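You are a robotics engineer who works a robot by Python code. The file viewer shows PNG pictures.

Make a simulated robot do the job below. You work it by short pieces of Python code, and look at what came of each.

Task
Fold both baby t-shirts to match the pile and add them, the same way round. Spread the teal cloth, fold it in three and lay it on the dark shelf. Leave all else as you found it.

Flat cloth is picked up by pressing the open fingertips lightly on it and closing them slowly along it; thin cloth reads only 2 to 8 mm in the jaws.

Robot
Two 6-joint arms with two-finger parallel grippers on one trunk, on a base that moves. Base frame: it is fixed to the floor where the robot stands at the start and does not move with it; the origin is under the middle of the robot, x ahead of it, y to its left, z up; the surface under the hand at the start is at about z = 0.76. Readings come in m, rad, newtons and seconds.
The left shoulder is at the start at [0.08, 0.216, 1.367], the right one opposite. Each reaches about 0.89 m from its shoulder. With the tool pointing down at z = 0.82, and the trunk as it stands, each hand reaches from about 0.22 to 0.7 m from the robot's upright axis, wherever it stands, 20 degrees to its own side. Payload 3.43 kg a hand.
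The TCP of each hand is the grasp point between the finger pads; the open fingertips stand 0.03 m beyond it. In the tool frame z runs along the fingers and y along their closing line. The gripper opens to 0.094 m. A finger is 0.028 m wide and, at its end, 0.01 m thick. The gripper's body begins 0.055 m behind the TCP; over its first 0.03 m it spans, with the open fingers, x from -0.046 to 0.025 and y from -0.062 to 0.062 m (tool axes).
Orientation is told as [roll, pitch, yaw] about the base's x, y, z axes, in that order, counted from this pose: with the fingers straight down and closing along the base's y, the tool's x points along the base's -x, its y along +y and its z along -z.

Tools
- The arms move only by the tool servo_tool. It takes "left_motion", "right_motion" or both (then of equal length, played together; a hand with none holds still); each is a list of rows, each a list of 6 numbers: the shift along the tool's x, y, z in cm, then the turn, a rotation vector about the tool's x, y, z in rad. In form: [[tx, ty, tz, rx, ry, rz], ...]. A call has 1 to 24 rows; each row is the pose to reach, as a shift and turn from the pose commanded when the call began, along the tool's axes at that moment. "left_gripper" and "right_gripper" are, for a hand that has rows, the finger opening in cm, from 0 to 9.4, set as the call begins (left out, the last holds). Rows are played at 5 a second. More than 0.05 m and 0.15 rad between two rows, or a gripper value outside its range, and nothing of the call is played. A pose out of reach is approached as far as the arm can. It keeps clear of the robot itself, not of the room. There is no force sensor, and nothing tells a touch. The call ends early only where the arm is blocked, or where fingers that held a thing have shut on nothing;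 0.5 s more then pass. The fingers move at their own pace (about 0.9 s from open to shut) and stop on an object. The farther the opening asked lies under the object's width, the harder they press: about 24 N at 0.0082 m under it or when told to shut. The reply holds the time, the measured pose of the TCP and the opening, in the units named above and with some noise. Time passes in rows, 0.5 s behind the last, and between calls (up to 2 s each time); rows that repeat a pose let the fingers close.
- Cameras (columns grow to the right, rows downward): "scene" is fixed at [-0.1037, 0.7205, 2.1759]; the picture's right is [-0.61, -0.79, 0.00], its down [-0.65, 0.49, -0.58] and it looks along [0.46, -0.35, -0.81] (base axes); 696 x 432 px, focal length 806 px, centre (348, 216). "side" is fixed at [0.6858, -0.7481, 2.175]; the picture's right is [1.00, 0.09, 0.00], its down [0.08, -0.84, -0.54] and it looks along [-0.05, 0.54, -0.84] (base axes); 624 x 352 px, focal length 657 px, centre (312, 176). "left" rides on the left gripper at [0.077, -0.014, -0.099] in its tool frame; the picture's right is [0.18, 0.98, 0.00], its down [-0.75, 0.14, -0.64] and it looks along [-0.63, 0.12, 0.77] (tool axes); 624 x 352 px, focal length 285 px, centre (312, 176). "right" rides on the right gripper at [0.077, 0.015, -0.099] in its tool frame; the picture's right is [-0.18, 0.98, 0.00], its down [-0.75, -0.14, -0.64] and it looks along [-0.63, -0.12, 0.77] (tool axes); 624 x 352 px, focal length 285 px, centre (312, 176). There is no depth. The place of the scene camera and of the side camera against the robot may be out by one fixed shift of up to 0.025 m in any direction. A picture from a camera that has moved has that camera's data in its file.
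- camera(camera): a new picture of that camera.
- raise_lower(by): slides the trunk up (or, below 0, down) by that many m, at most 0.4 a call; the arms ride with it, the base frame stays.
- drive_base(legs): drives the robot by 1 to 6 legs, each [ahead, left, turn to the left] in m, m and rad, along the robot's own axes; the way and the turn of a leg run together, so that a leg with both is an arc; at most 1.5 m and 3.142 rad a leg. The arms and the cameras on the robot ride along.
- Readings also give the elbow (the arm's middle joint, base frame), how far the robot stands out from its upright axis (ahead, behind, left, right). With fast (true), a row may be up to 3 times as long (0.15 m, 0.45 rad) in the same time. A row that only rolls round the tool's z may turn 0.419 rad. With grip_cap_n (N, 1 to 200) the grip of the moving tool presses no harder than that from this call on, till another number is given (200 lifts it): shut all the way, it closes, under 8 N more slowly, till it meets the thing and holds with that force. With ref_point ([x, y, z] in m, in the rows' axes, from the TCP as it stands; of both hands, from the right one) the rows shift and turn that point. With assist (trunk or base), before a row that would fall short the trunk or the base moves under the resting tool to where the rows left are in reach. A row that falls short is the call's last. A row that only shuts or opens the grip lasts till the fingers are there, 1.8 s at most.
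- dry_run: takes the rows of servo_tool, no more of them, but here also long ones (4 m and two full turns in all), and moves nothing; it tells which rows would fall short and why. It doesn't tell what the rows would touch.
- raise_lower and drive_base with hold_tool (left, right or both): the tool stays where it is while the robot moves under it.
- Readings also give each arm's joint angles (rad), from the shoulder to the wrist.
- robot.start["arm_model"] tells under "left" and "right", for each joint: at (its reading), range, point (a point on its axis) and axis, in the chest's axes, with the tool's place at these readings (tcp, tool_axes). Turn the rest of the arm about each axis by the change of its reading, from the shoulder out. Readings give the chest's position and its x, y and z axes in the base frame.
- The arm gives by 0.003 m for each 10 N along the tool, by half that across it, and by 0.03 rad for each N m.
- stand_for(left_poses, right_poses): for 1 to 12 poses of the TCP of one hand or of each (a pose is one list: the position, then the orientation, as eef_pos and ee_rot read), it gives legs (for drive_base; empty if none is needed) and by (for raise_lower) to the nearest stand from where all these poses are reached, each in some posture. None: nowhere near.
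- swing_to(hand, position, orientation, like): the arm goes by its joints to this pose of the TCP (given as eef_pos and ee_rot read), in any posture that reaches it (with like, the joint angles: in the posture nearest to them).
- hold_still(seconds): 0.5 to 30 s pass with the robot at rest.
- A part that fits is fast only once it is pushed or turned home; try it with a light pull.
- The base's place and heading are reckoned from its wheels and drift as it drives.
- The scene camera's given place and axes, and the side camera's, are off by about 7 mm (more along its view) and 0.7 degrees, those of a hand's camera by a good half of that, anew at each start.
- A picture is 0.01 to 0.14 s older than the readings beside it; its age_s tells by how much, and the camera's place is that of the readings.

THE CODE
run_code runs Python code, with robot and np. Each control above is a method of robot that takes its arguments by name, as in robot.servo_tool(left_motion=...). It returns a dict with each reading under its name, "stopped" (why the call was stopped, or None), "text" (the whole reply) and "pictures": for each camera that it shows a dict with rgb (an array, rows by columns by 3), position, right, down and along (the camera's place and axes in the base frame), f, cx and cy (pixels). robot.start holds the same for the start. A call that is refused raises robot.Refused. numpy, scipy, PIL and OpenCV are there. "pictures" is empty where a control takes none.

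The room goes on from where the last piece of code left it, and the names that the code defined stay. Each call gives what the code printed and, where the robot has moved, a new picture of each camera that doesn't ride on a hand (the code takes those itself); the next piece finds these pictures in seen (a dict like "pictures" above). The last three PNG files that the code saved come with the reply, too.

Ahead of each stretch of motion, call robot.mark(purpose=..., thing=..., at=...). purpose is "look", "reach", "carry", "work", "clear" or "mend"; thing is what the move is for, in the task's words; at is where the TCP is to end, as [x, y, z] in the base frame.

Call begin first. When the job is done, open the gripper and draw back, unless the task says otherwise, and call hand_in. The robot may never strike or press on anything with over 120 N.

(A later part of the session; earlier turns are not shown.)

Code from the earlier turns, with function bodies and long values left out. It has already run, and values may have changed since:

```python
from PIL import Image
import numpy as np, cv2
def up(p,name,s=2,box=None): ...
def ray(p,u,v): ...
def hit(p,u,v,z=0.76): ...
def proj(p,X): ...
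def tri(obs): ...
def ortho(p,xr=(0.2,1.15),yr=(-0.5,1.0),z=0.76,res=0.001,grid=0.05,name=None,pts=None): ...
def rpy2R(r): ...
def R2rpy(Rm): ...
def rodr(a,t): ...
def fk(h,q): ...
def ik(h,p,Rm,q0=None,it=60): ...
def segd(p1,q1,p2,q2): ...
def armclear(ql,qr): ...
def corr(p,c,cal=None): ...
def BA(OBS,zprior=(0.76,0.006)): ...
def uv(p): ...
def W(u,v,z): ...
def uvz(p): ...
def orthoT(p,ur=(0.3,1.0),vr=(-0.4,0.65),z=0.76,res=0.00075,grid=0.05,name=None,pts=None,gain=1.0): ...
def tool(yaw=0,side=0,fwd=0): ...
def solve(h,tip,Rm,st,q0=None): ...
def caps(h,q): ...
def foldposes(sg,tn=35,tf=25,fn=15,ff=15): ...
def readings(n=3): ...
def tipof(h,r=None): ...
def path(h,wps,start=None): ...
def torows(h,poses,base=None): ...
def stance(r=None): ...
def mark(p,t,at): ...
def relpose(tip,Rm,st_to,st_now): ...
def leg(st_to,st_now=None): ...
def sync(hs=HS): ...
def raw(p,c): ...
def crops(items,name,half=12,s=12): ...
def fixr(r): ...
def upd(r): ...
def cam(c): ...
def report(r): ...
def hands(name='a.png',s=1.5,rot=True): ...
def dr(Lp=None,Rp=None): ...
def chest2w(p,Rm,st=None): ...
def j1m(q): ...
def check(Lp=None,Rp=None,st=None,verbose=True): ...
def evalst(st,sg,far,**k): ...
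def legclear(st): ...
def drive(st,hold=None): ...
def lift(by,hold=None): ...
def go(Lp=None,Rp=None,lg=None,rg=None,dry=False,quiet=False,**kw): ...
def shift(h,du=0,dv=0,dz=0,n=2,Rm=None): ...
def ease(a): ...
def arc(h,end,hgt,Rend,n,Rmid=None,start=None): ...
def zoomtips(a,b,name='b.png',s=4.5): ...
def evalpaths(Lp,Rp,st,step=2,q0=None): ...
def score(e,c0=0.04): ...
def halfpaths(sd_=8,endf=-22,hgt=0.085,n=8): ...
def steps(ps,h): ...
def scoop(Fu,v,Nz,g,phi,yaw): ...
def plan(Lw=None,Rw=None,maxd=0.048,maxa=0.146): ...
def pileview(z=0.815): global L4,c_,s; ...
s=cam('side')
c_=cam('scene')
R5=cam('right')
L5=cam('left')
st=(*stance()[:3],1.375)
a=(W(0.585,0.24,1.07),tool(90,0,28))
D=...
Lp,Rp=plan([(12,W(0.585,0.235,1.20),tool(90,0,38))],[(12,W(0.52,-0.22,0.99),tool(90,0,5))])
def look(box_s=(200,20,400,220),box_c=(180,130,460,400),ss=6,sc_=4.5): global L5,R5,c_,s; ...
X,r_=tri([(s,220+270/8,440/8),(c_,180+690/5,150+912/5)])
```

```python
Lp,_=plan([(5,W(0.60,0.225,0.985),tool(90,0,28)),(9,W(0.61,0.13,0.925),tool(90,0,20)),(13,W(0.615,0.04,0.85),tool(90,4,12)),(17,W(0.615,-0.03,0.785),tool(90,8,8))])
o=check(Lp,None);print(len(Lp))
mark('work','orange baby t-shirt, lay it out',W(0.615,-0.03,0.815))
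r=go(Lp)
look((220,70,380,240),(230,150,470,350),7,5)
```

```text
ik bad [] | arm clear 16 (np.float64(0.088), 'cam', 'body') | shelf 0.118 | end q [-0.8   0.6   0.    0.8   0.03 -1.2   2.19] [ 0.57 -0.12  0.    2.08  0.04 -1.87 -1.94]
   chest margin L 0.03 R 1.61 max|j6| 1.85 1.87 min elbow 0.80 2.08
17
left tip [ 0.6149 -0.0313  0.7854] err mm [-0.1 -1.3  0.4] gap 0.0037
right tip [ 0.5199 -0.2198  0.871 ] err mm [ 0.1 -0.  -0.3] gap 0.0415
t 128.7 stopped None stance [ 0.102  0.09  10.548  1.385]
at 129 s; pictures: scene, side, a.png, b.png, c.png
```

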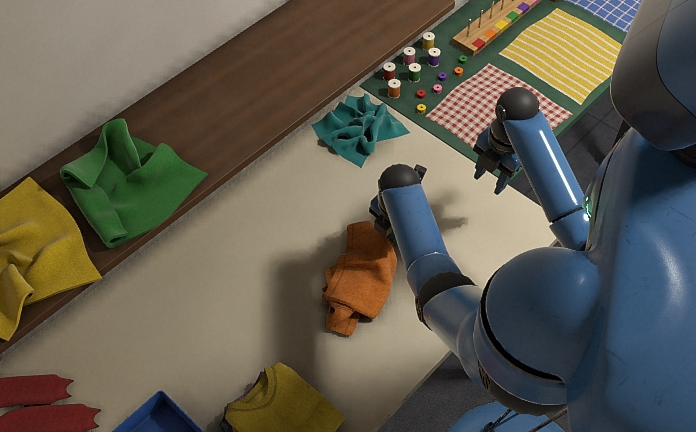

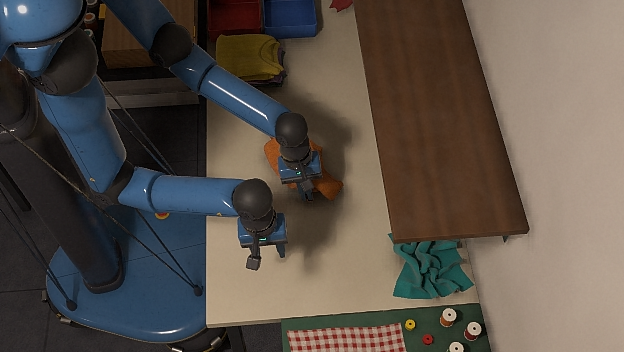

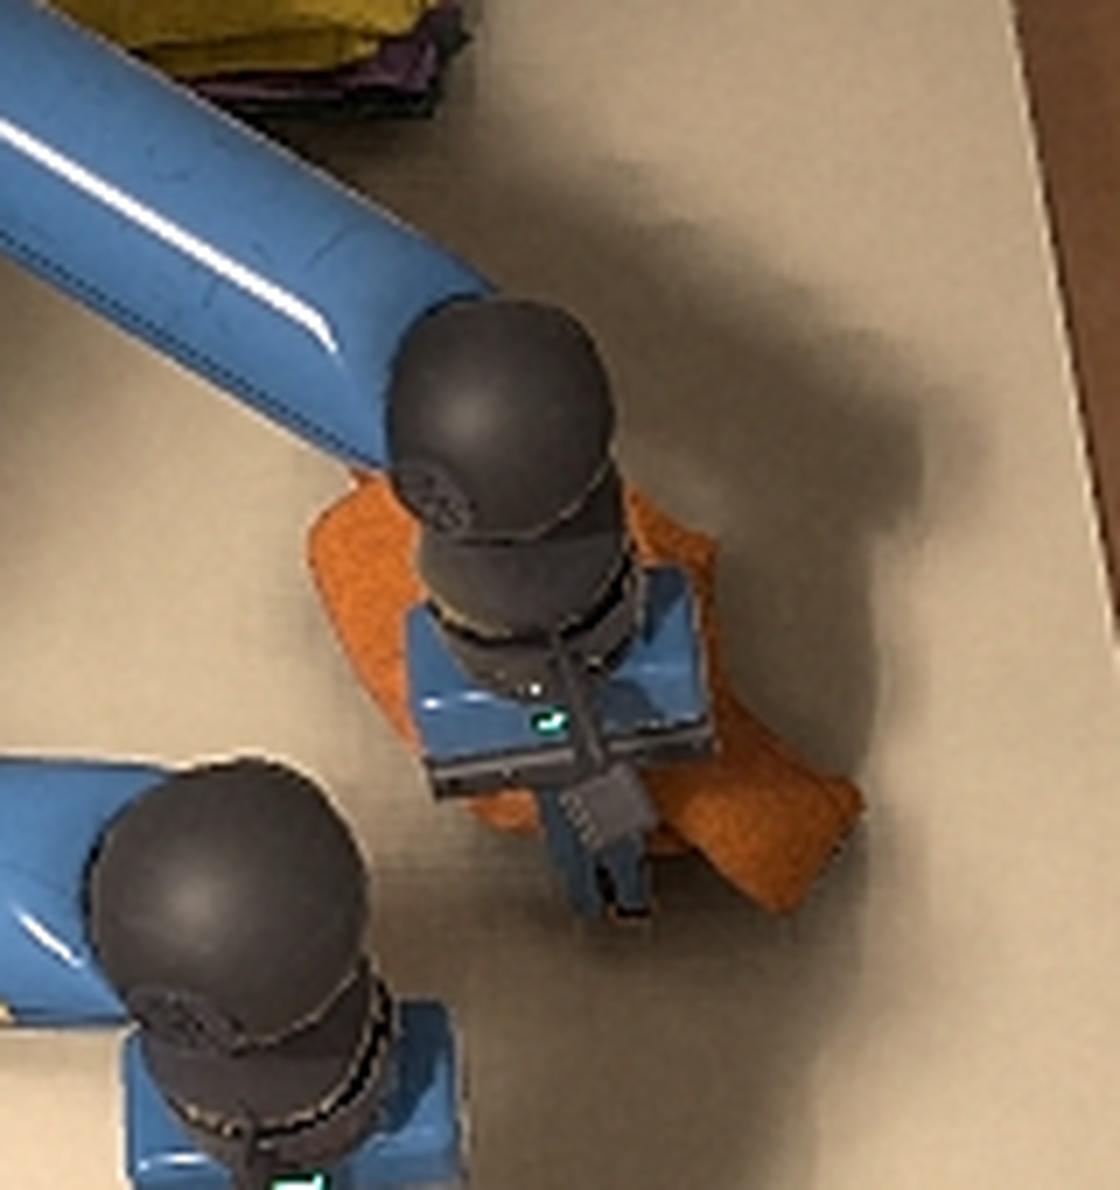

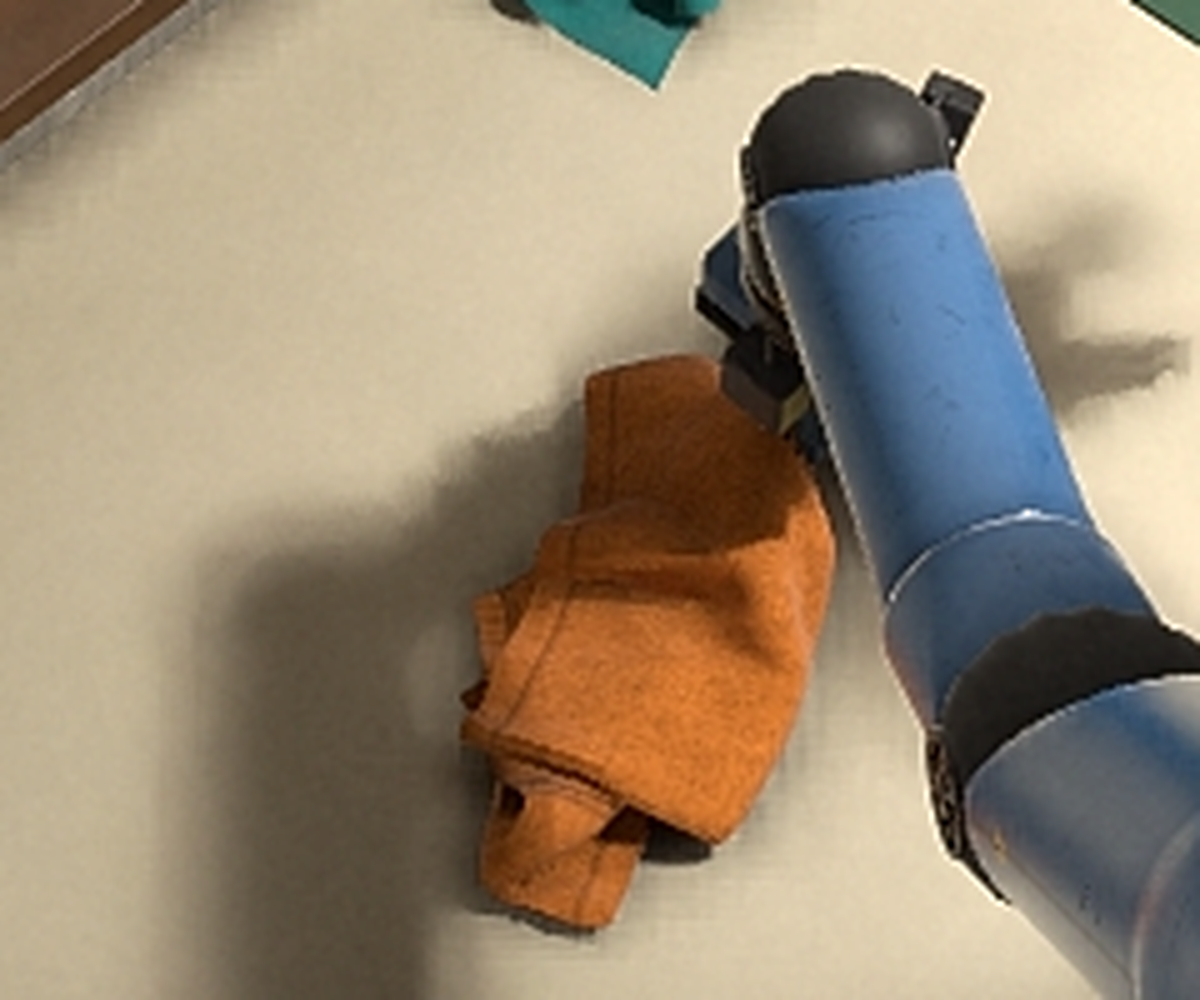

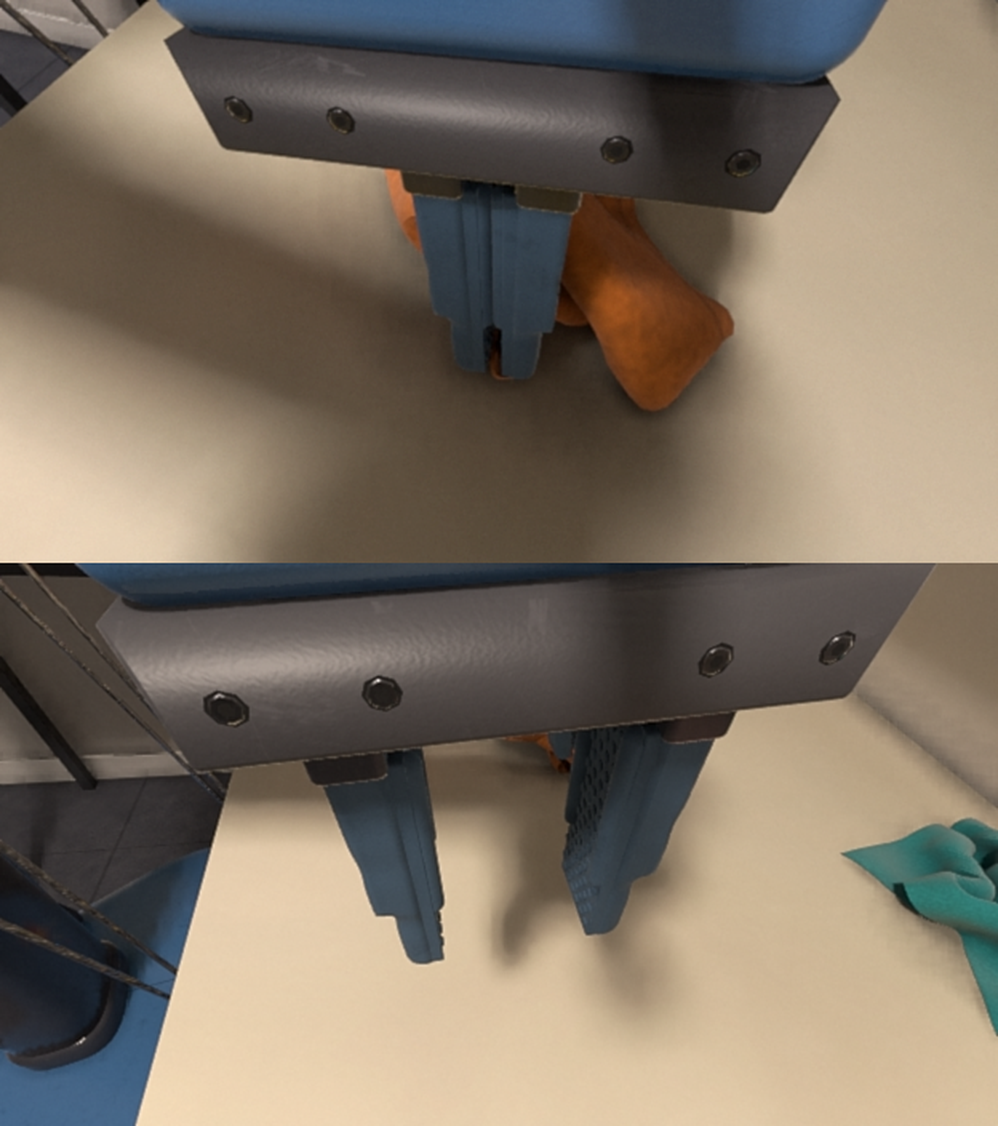

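```python
Lp,_=plan([(2,W(0.613,-0.036,0.788),tool(90,8,8)),(5,W(0.607,-0.035,0.85),tool(80,9,8)),(16,W(0.56,0.17,0.88),tool(0,2,4))])
o=check(Lp,None);print(len(Lp))
mark('clear','orange baby t-shirt',W(0.607,-0.035,0.88))
r=go(Lp,lg=4.2)
look((230,100,370,230),(290,200,430,350),9,8)
```

```text
ik bad [] | arm clear 5 (np.float64(0.064), 'cam', 'body') | shelf 0.13 | end q [-0.51  0.22  0.    1.7   0.01 -1.85  0.34] [ 0.57 -0.12  0.    2.08  0.04 -1.87 -1.94]
   chest margin L 0.02 R 1.61 max|j6| 1.85 1.87 min elbow 0.79 2.08
20
left tip [0.5589 0.1692 0.8794] err mm [-1.1 -0.8 -0.6] gap 0.0418
right tip [ 0.5199 -0.2198  0.871 ] err mm [ 0.1 -0.  -0.3] gap 0.0415
t 133.4 stopped None stance [ 0.102  0.09  10.548  1.385]
at 133 s; pictures: scene, side, a.png, b.png, c.png
```

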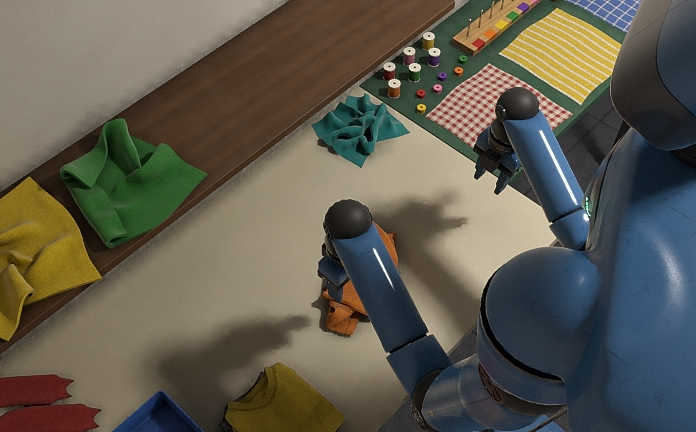

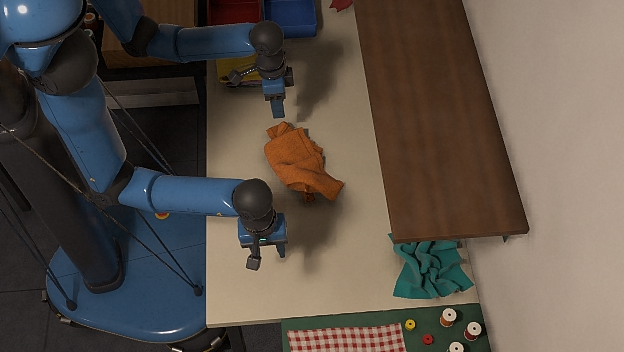

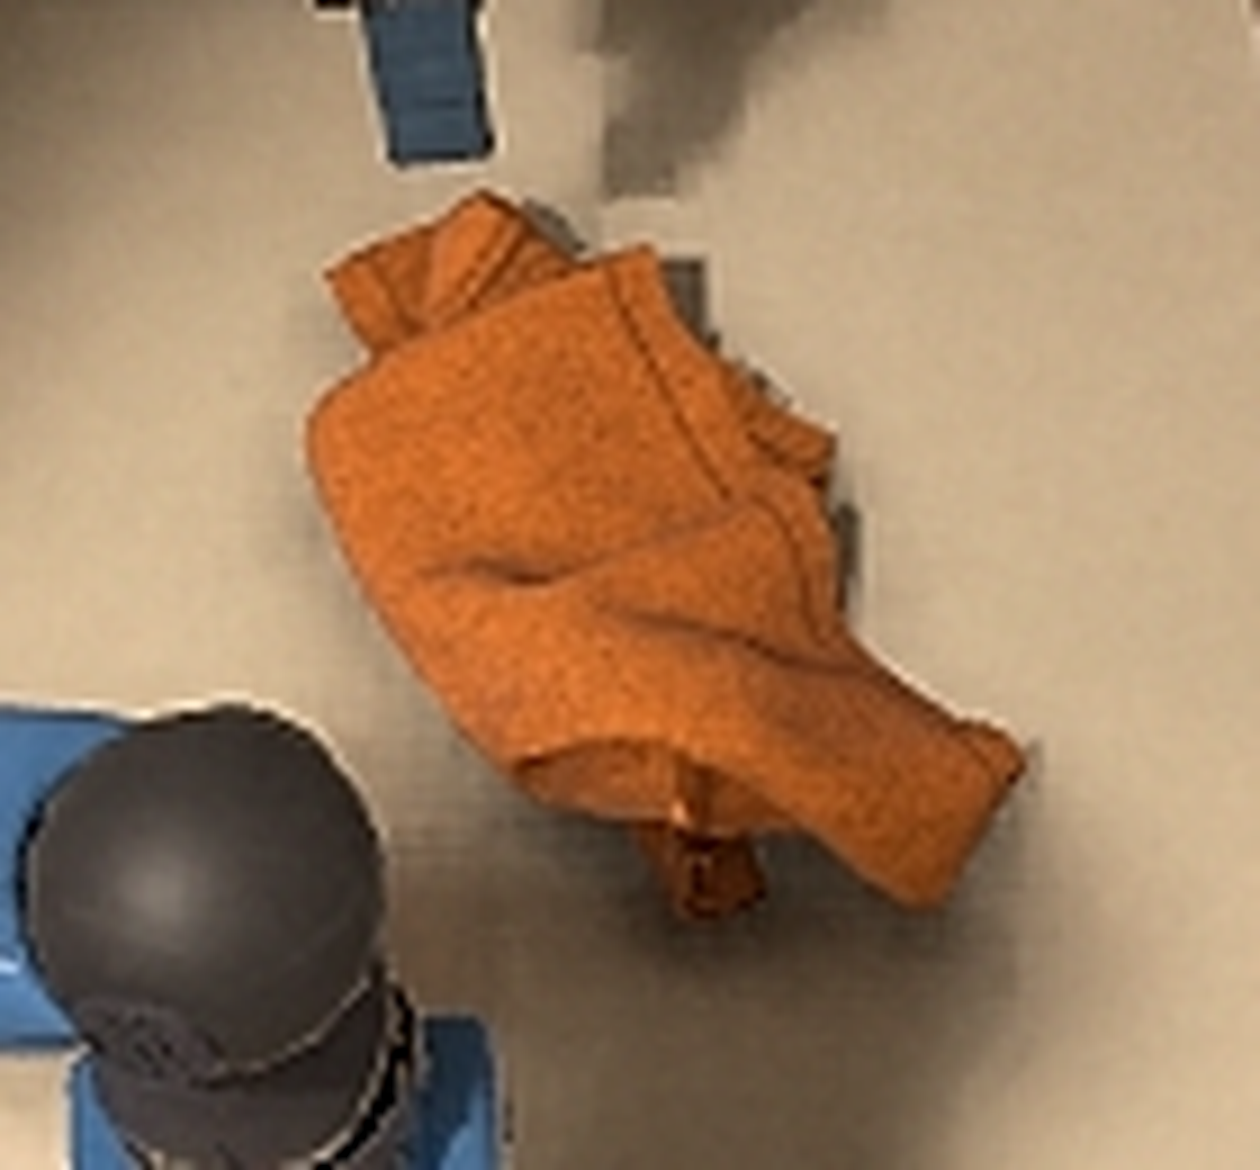

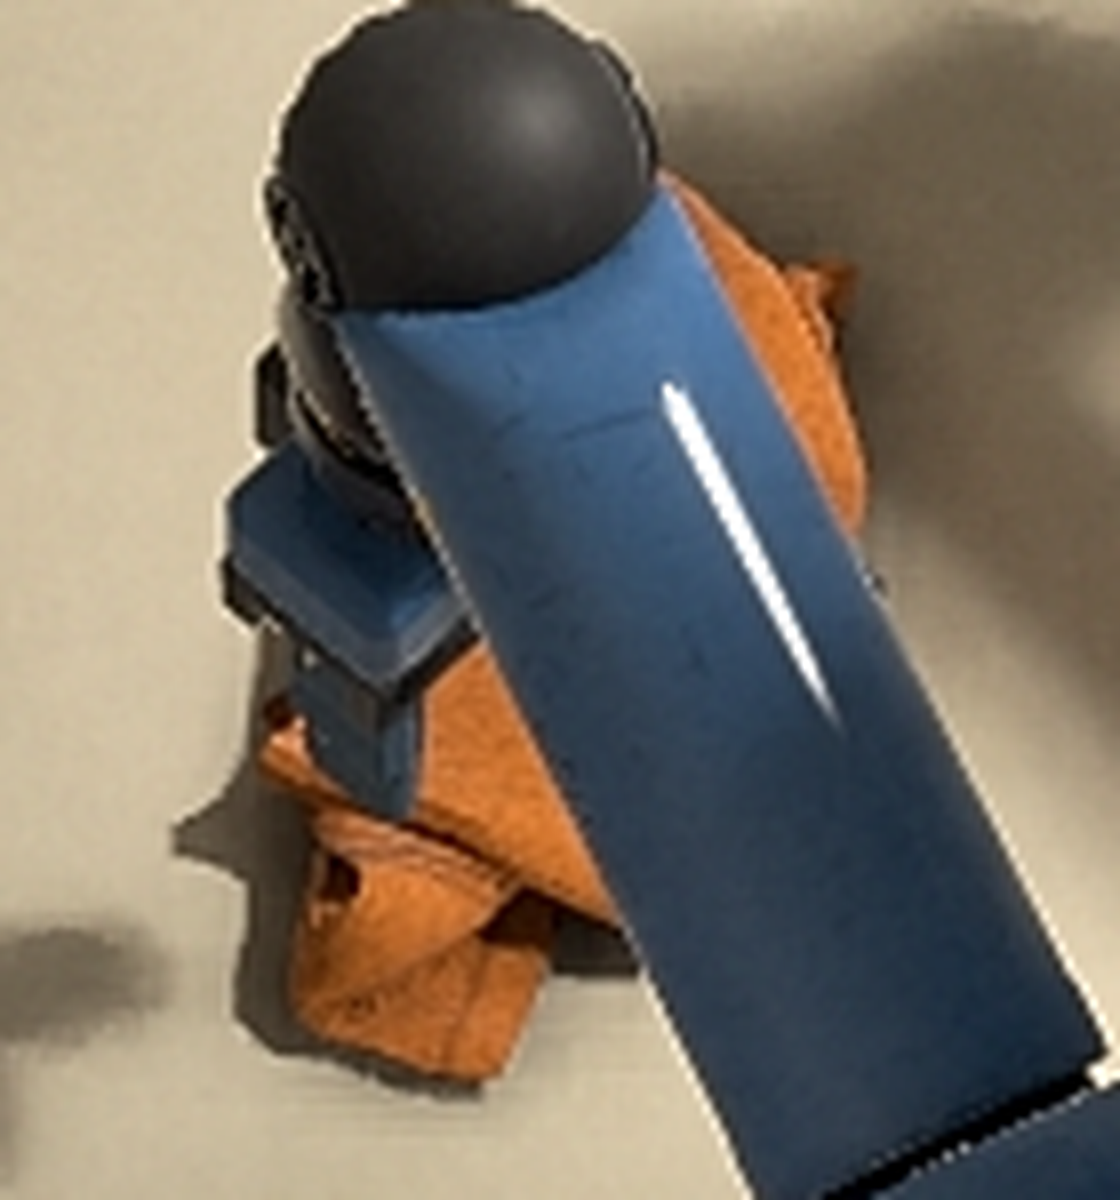

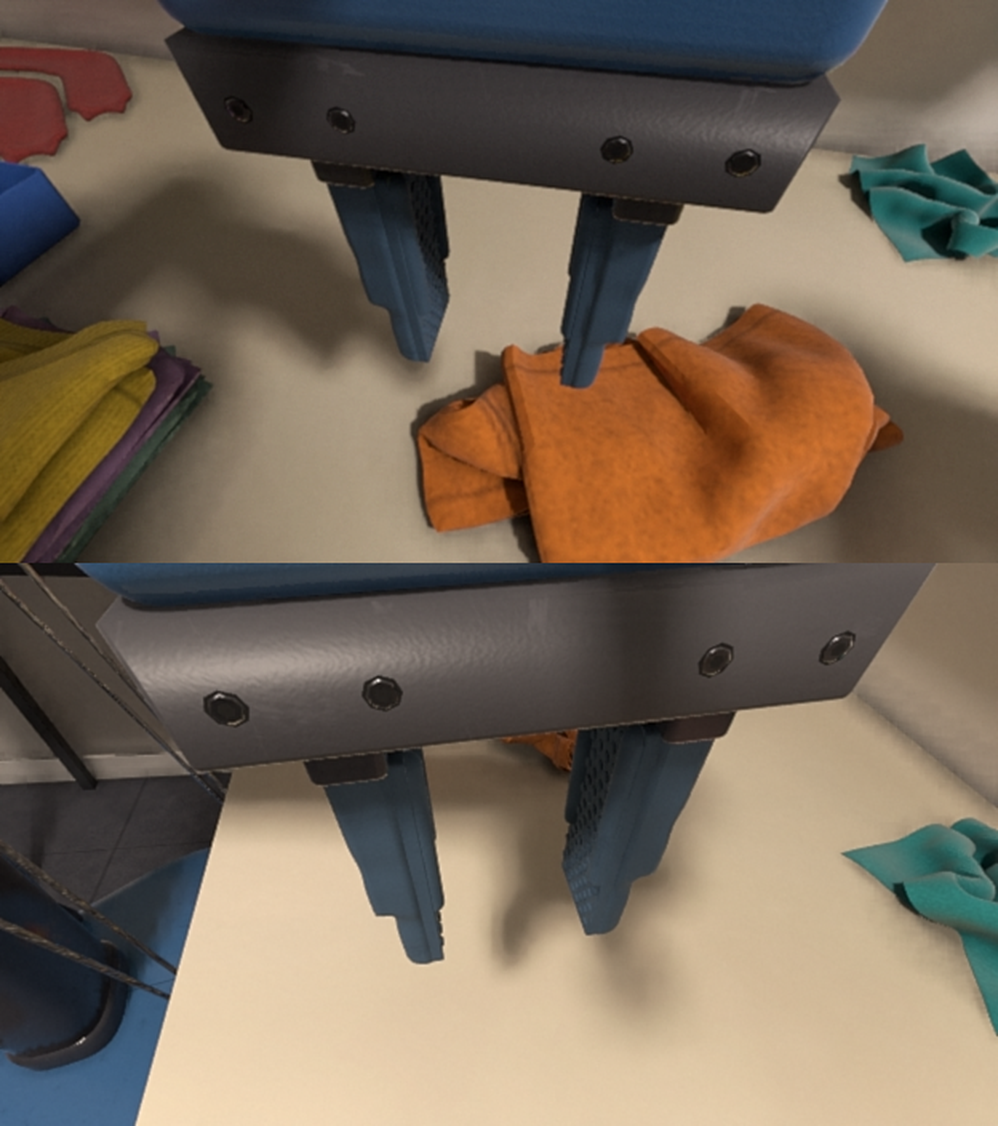

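```python
for nm,ob in {'Ltip':[(s,230+325/9,100+272/9),(c_,290+482/8,200+1082/8),(L5,624-437/1.6,352-531/1.6)],
 'Lbend':[(s,230+485/9,100+190/9),(c_,290+297/8,200+1020/8),(L5,624-420/1.6,352-430/1.6)],
 'Rtip':[(s,230+700/9,100+915/9),(c_,290+857/8,200+265/8),(L5,624-903/1.6,352-437/1.6)],
 'hemL':[(s,230+652/9,100+245/9),(c_,290+262/8,200+762/8),(L5,624-507/1.6,352-346/1.6)]}.items():
    X,r_=tri(ob);print(nm,uvz(X),r_)
Lp,Rp=plan([(9,W(0.552,0.198,0.80),tool(0,0,0))],[(9,W(0.612,-0.045,0.795),tool(90,0,0))])
o=check(Lp,Rp);print(len(Lp))
mark('reach','orange baby t-shirt, both sleeve tips',W(0.552,0.198,0.79))
r=go(Lp,Rp)
L5,R5=cam('left'),cam('right')
up(np.clip(np.hstack([L5['rgb'][::-1,::-1][100:,170:470]*1.4,R5['rgb'][::-1,::-1][100:,170:470]]),0,255).astype(np.uint8),'a.png',3)
Image.fromarray(np.hstack([orthoT(L5,(0.49,0.67),(0.12,0.27),0.764,0.00025,0.02,gain=1.4),orthoT(R5,(0.53,0.71),(-0.08,0.07),0.766,0.00025,0.02)])).save('b.png')
```

```text
Ltip [0.5259 0.1856 0.7667] [0.0029 0.0017 0.0012]
Lbend [0.5715 0.207  0.7717] [0.0009 0.0011 0.0014]
Rtip [ 0.6151 -0.0515  0.782 ] [0.0009 0.0022 0.0031]
hemL [0.6195 0.1685 0.7927] [0.0019 0.001  0.0027]
ik bad [] | arm clear 8 (np.float64(0.123), 'body', 'body') | shelf 0.116 | end q [-0.46  0.2   0.    1.48  0.   -1.68  0.28] [ 0.03  0.11  0.    1.58 -0.   -1.69 -1.41]
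   chest margin L 0.41 R 1.00 max|j6| 1.84 1.87 min elbow 1.48 1.58
9
left tip [0.5516 0.1966 0.7991] err mm [-0.4 -1.4 -0.9] gap 0.0418
right tip [ 0.6121 -0.0453  0.7943] err mm [ 0.1 -0.3 -0.7] gap 0.0415
t 136.0 stopped None stance [ 0.102  0.09  10.548  1.385]
Traceback (most recent call last):
  File "code72", line 13, in <module>
    Image.fromarray(np.hstack([orthoT(L5,(0.49,0.67),(0.12,0.27),0.764,0.00025,0.02,gain=1.4),orthoT(R5,(0.53,0.71),(-0.08,0.07),0.766,0.00025,0.02)])).save('b.png')
                    ~~~~~~~~~^^^^^^^^^^^^^^^^^^^^^^^^^^^^^^^^^^^^^^^^^^^^^^^^^^^^^^^^^^^^^^^^^^^^^^^^^^^^^^^^^^^^^^^^^^^^^^^^^^^^^^^^^^^^^^^^^^^^^^^^^
ValueError: all the input array dimensions except for the concatenation axis must match exactly, but along dimension 0, the array at index 0 has size 721 and the array at index 1 has size 720
at 136 s; pictures: scene, side, a.png
```

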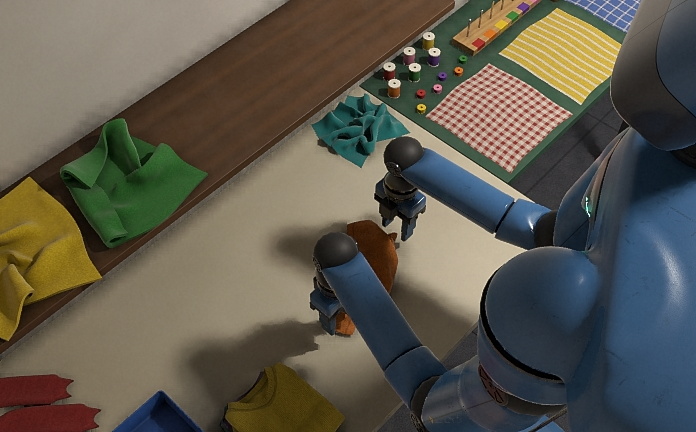

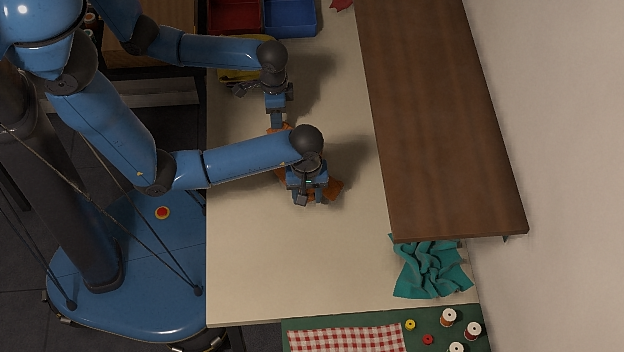

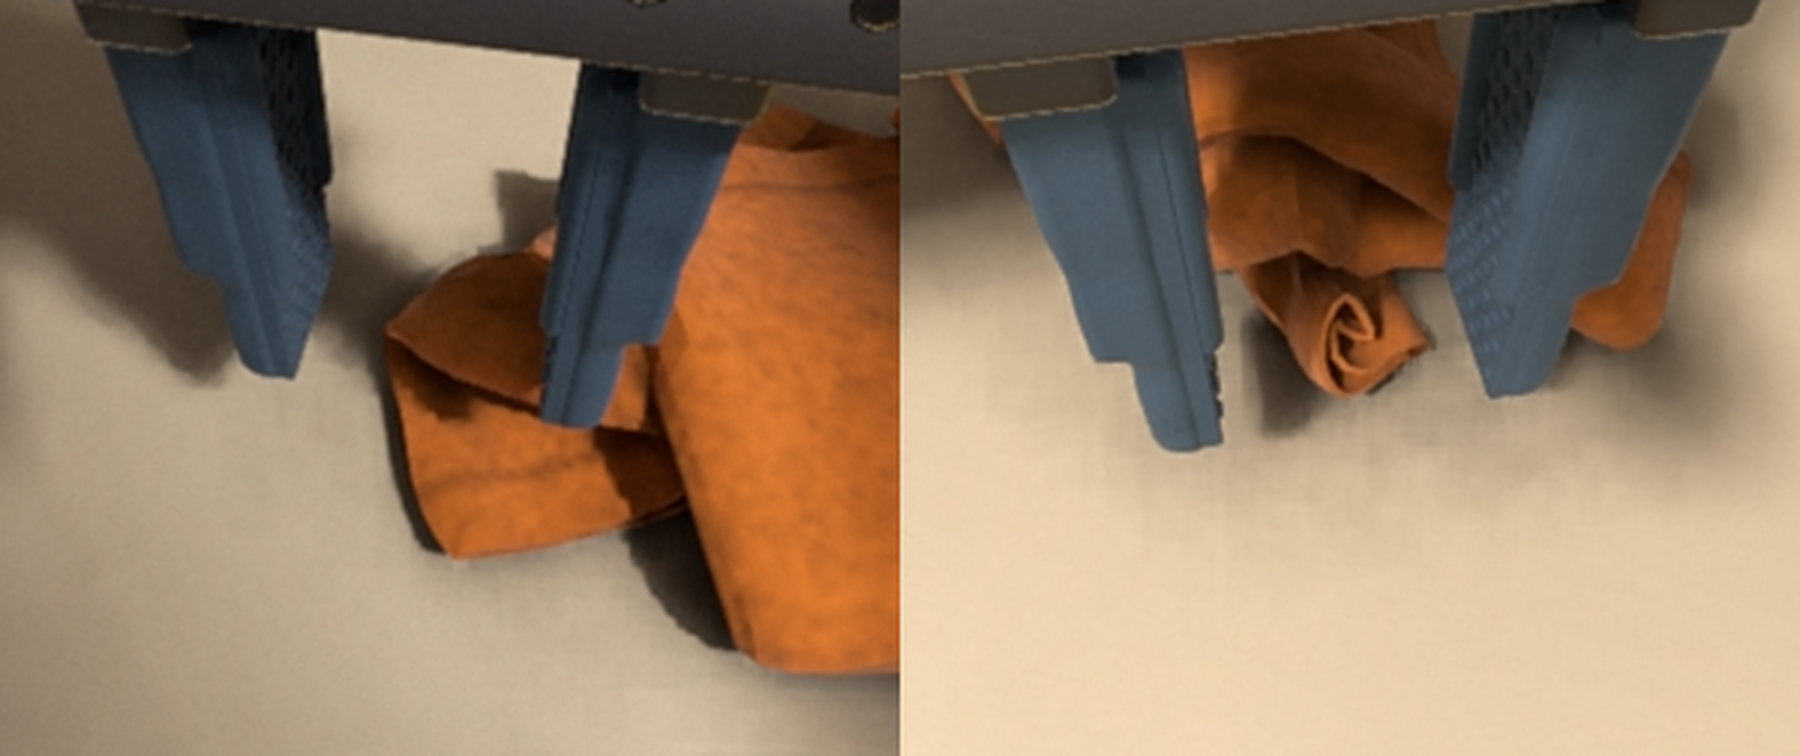

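```python
def hs(ims,name):
    h=min(i.shape[0] for i in ims);Image.fromarray(np.hstack([i[:h] for i in ims])).save(name)
hs([orthoT(L5,(0.49,0.67),(0.11,0.26),0.765,0.00025,0.02,gain=1.4),orthoT(R5,(0.53,0.71),(-0.08,0.07),0.772,0.00025,0.02)],'b.png')
def rp(x,y,x0=170,y0=100,s_=3,off=0): return 624-(x0+(x-off)/s_),352-(y0+y/s_)
s_old=s
print(tri([(R5,*rp(1345,295,off=900)),(s,230+700/9,100+862/9)]))
print(uvz(tri([(R5,*rp(1345,398,off=900)),(s,230+700/9,100+915/9)])[0]),uvz(tri([(R5,*rp(1345,295,off=900)),(s,230+700/9,100+862/9)])[0]),uvz(tri([(R5,*rp(1428,345,off=900)),(s,230+765/9,100+890/9)])[0]))
```

```text
(array([0.614 , 0.0407, 0.8386]), array([0.0024, 0.0024]))
[ 0.6157 -0.0435  0.7708] [ 0.6117 -0.0665  0.8386] [ 0.6326 -0.0426  0.7821]
at 136 s; pictures: b.png
```

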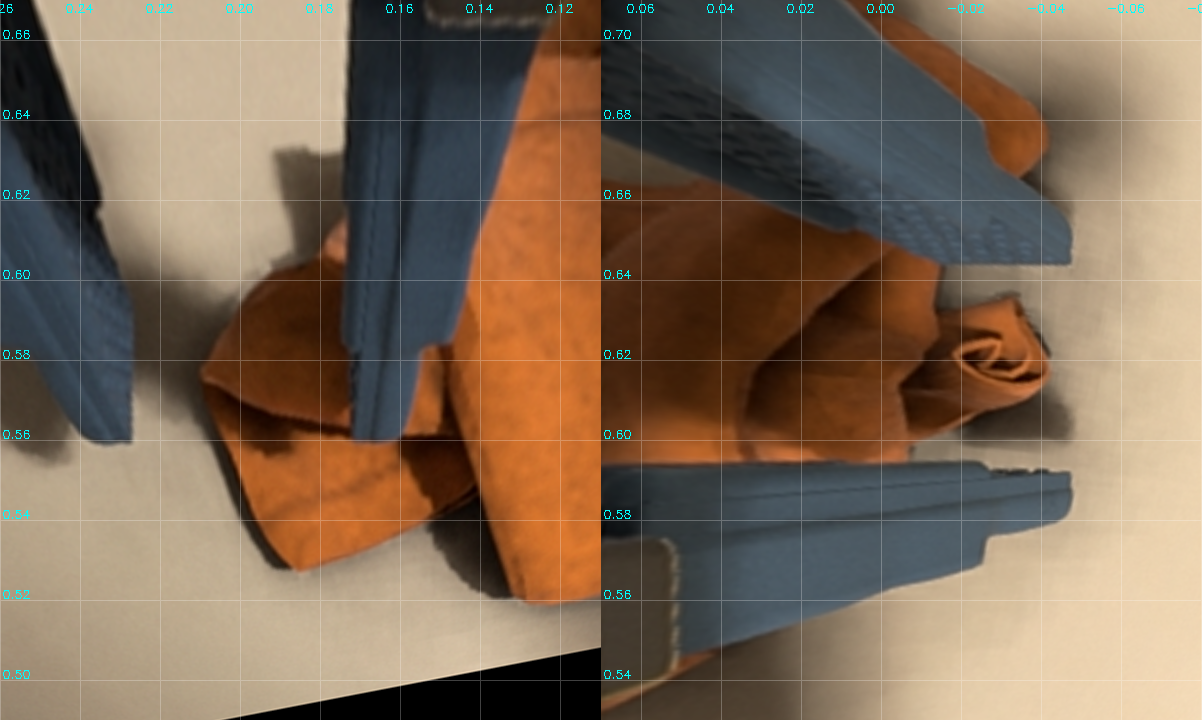

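```python
Lp,Rp=plan([(3,W(0.541,0.184,0.776),tool(19,0,0)),(6,W(0.541,0.183,0.760),tool(21,0,0))],[(6,W(0.616,-0.034,0.782),tool(90,0,0))])
o=check(Lp,Rp)
r=go(Lp,Rp,lg=3.6,rg=3.6)
a1,b1=cam('left'),cam('right')
nu,nv=np.sin(np.radians(21)),-np.cos(np.radians(21))
r=go(shift('left',0.008*nu,0.008*nv,0,1),shift('right',0,0,0,1),lg=1.9,rg=1.9,quiet=True)
r=go(shift('left',0.006*nu,0.006*nv,0.0005,1),shift('right',0,0,0,1),lg=0,rg=0)
L5,R5=cam('left'),cam('right')
def tips2(a,b): return np.clip(np.hstack([a['rgb'][::-1,::-1][130:,170:470]*1.4,b['rgb'][::-1,::-1][130:,170:470]]),0,255).astype(np.uint8)
up(np.vstack([tips2(a1,b1),tips2(L5,R5)]),'a.png',2.5)
```

```text
ik bad [] | arm clear 6 (np.float64(0.104), 'body', 'body') | shelf 0.116 | end q [-0.51  0.19  0.    1.37  0.   -1.56  0.69] [ 0.    0.13  0.    1.52 -0.   -1.64 -1.39]
   chest margin L 0.43 R 0.97 max|j6| 1.67 1.69 min elbow 1.37 1.52
left tip [0.5414 0.1814 0.7636] err mm [ 0.4 -1.6  3.6] gap 0.0355
right tip [ 0.6157 -0.0343  0.7817] err mm [-0.3 -0.3 -0.3] gap 0.0355
t 137.8 stopped None stance [ 0.101  0.09  10.548  1.385]
left tip [0.5468 0.1676 0.7639] err mm [ 0.8 -2.4  3.4] gap 0.0043
right tip [ 0.6158 -0.0352  0.7817] err mm [-0.2 -1.2 -0.3] gap 0.004
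t 140.2 stopped None stance [ 0.101  0.089 10.543  1.385]
at 140 s; pictures: scene, side, a.png
```

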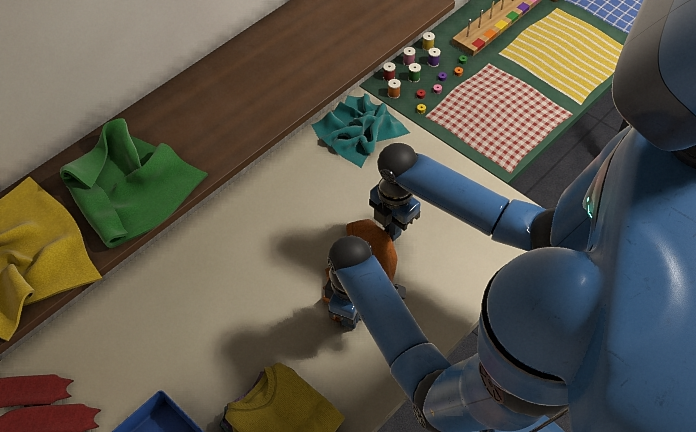

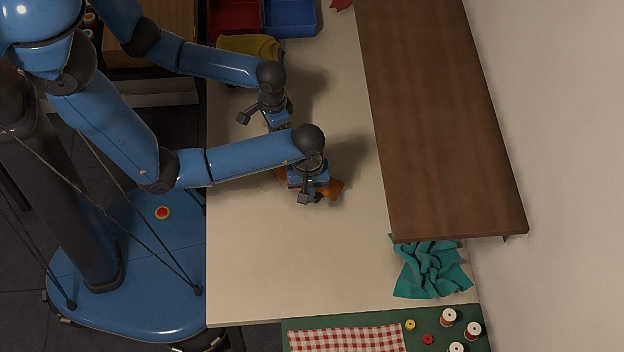

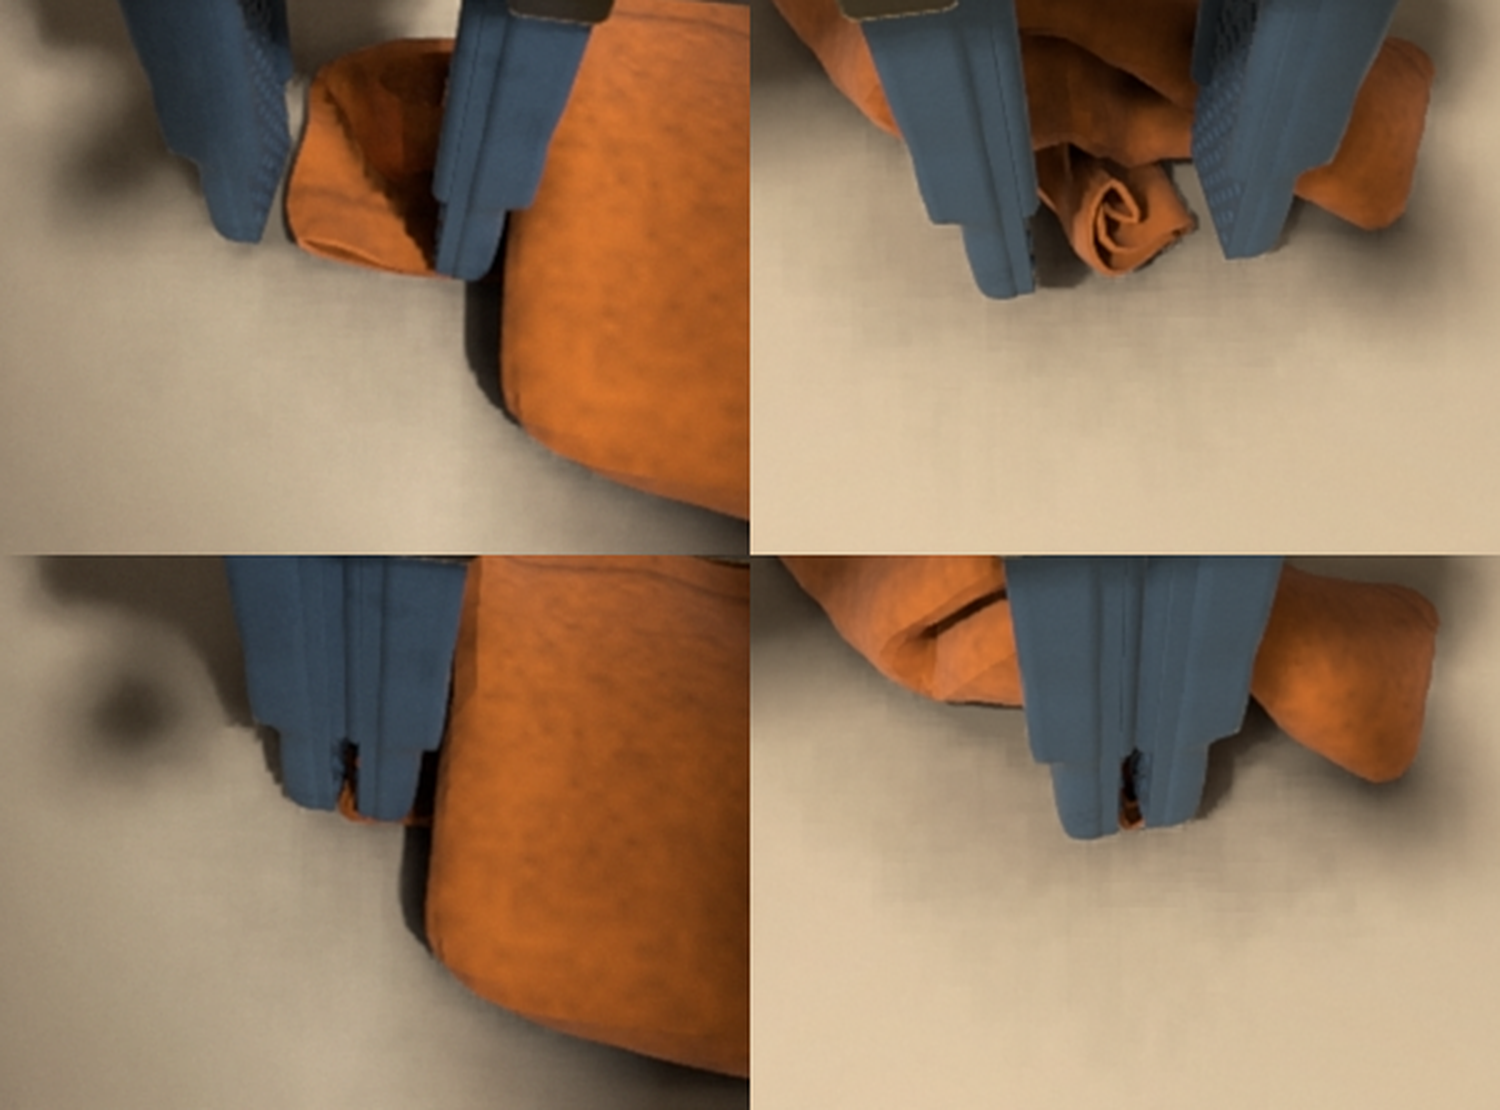

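```python
Lp,Rp=plan([(4,W(0.56,0.18,0.81),tool(5,0,3)),(12,W(0.63,0.16,0.83),tool(-50,0,10)),(16,W(0.655,0.145,0.80),tool(-63,0,10))],
           [(4,W(0.615,-0.07,0.82),tool(88,0,2)),(12,W(0.64,-0.19,0.83),tool(70,0,5)),(16,W(0.65,-0.222,0.80),tool(63,0,5))])
o=check(Lp,Rp);print(len(Lp),[round(float(np.linalg.norm(a[0]-b[0])),3) for a,b in zip(Lp,Rp)])
mark('work','orange baby t-shirt, pull the sleeves apart',W(0.655,0.145,0.83))
r=go(Lp,Rp)
look((250,100,400,290),(270,140,470,340),7,6)
```

```text
ik bad [] | arm clear 0 (np.float64(0.095), 'body', 'body') | shelf 0.092 | end q [-0.53  0.44  0.    1.12 -0.06 -1.39 -0.75] [ 0.46  0.19  0.    1.48  0.02 -1.59 -1.37]
   chest margin L 0.34 R 0.98 max|j6| 1.66 1.74 min elbow 1.12 1.48
16 [0.221, 0.231, 0.244, 0.256, 0.267, 0.279, 0.292, 0.306, 0.319, 0.331, 0.342, 0.35, 0.357, 0.362, 0.366, 0.367]
left tip [0.6552 0.1421 0.7999] err mm [ 0.2 -2.9 -0.1] gap 0.0032
right tip [ 0.6514 -0.2215  0.7997] err mm [ 1.4  0.5 -0.3] gap 0.0032
t 143.9 stopped None stance [ 0.102  0.09  10.548  1.385]
at 144 s; pictures: scene, side, a.png, b.png, c.png
```

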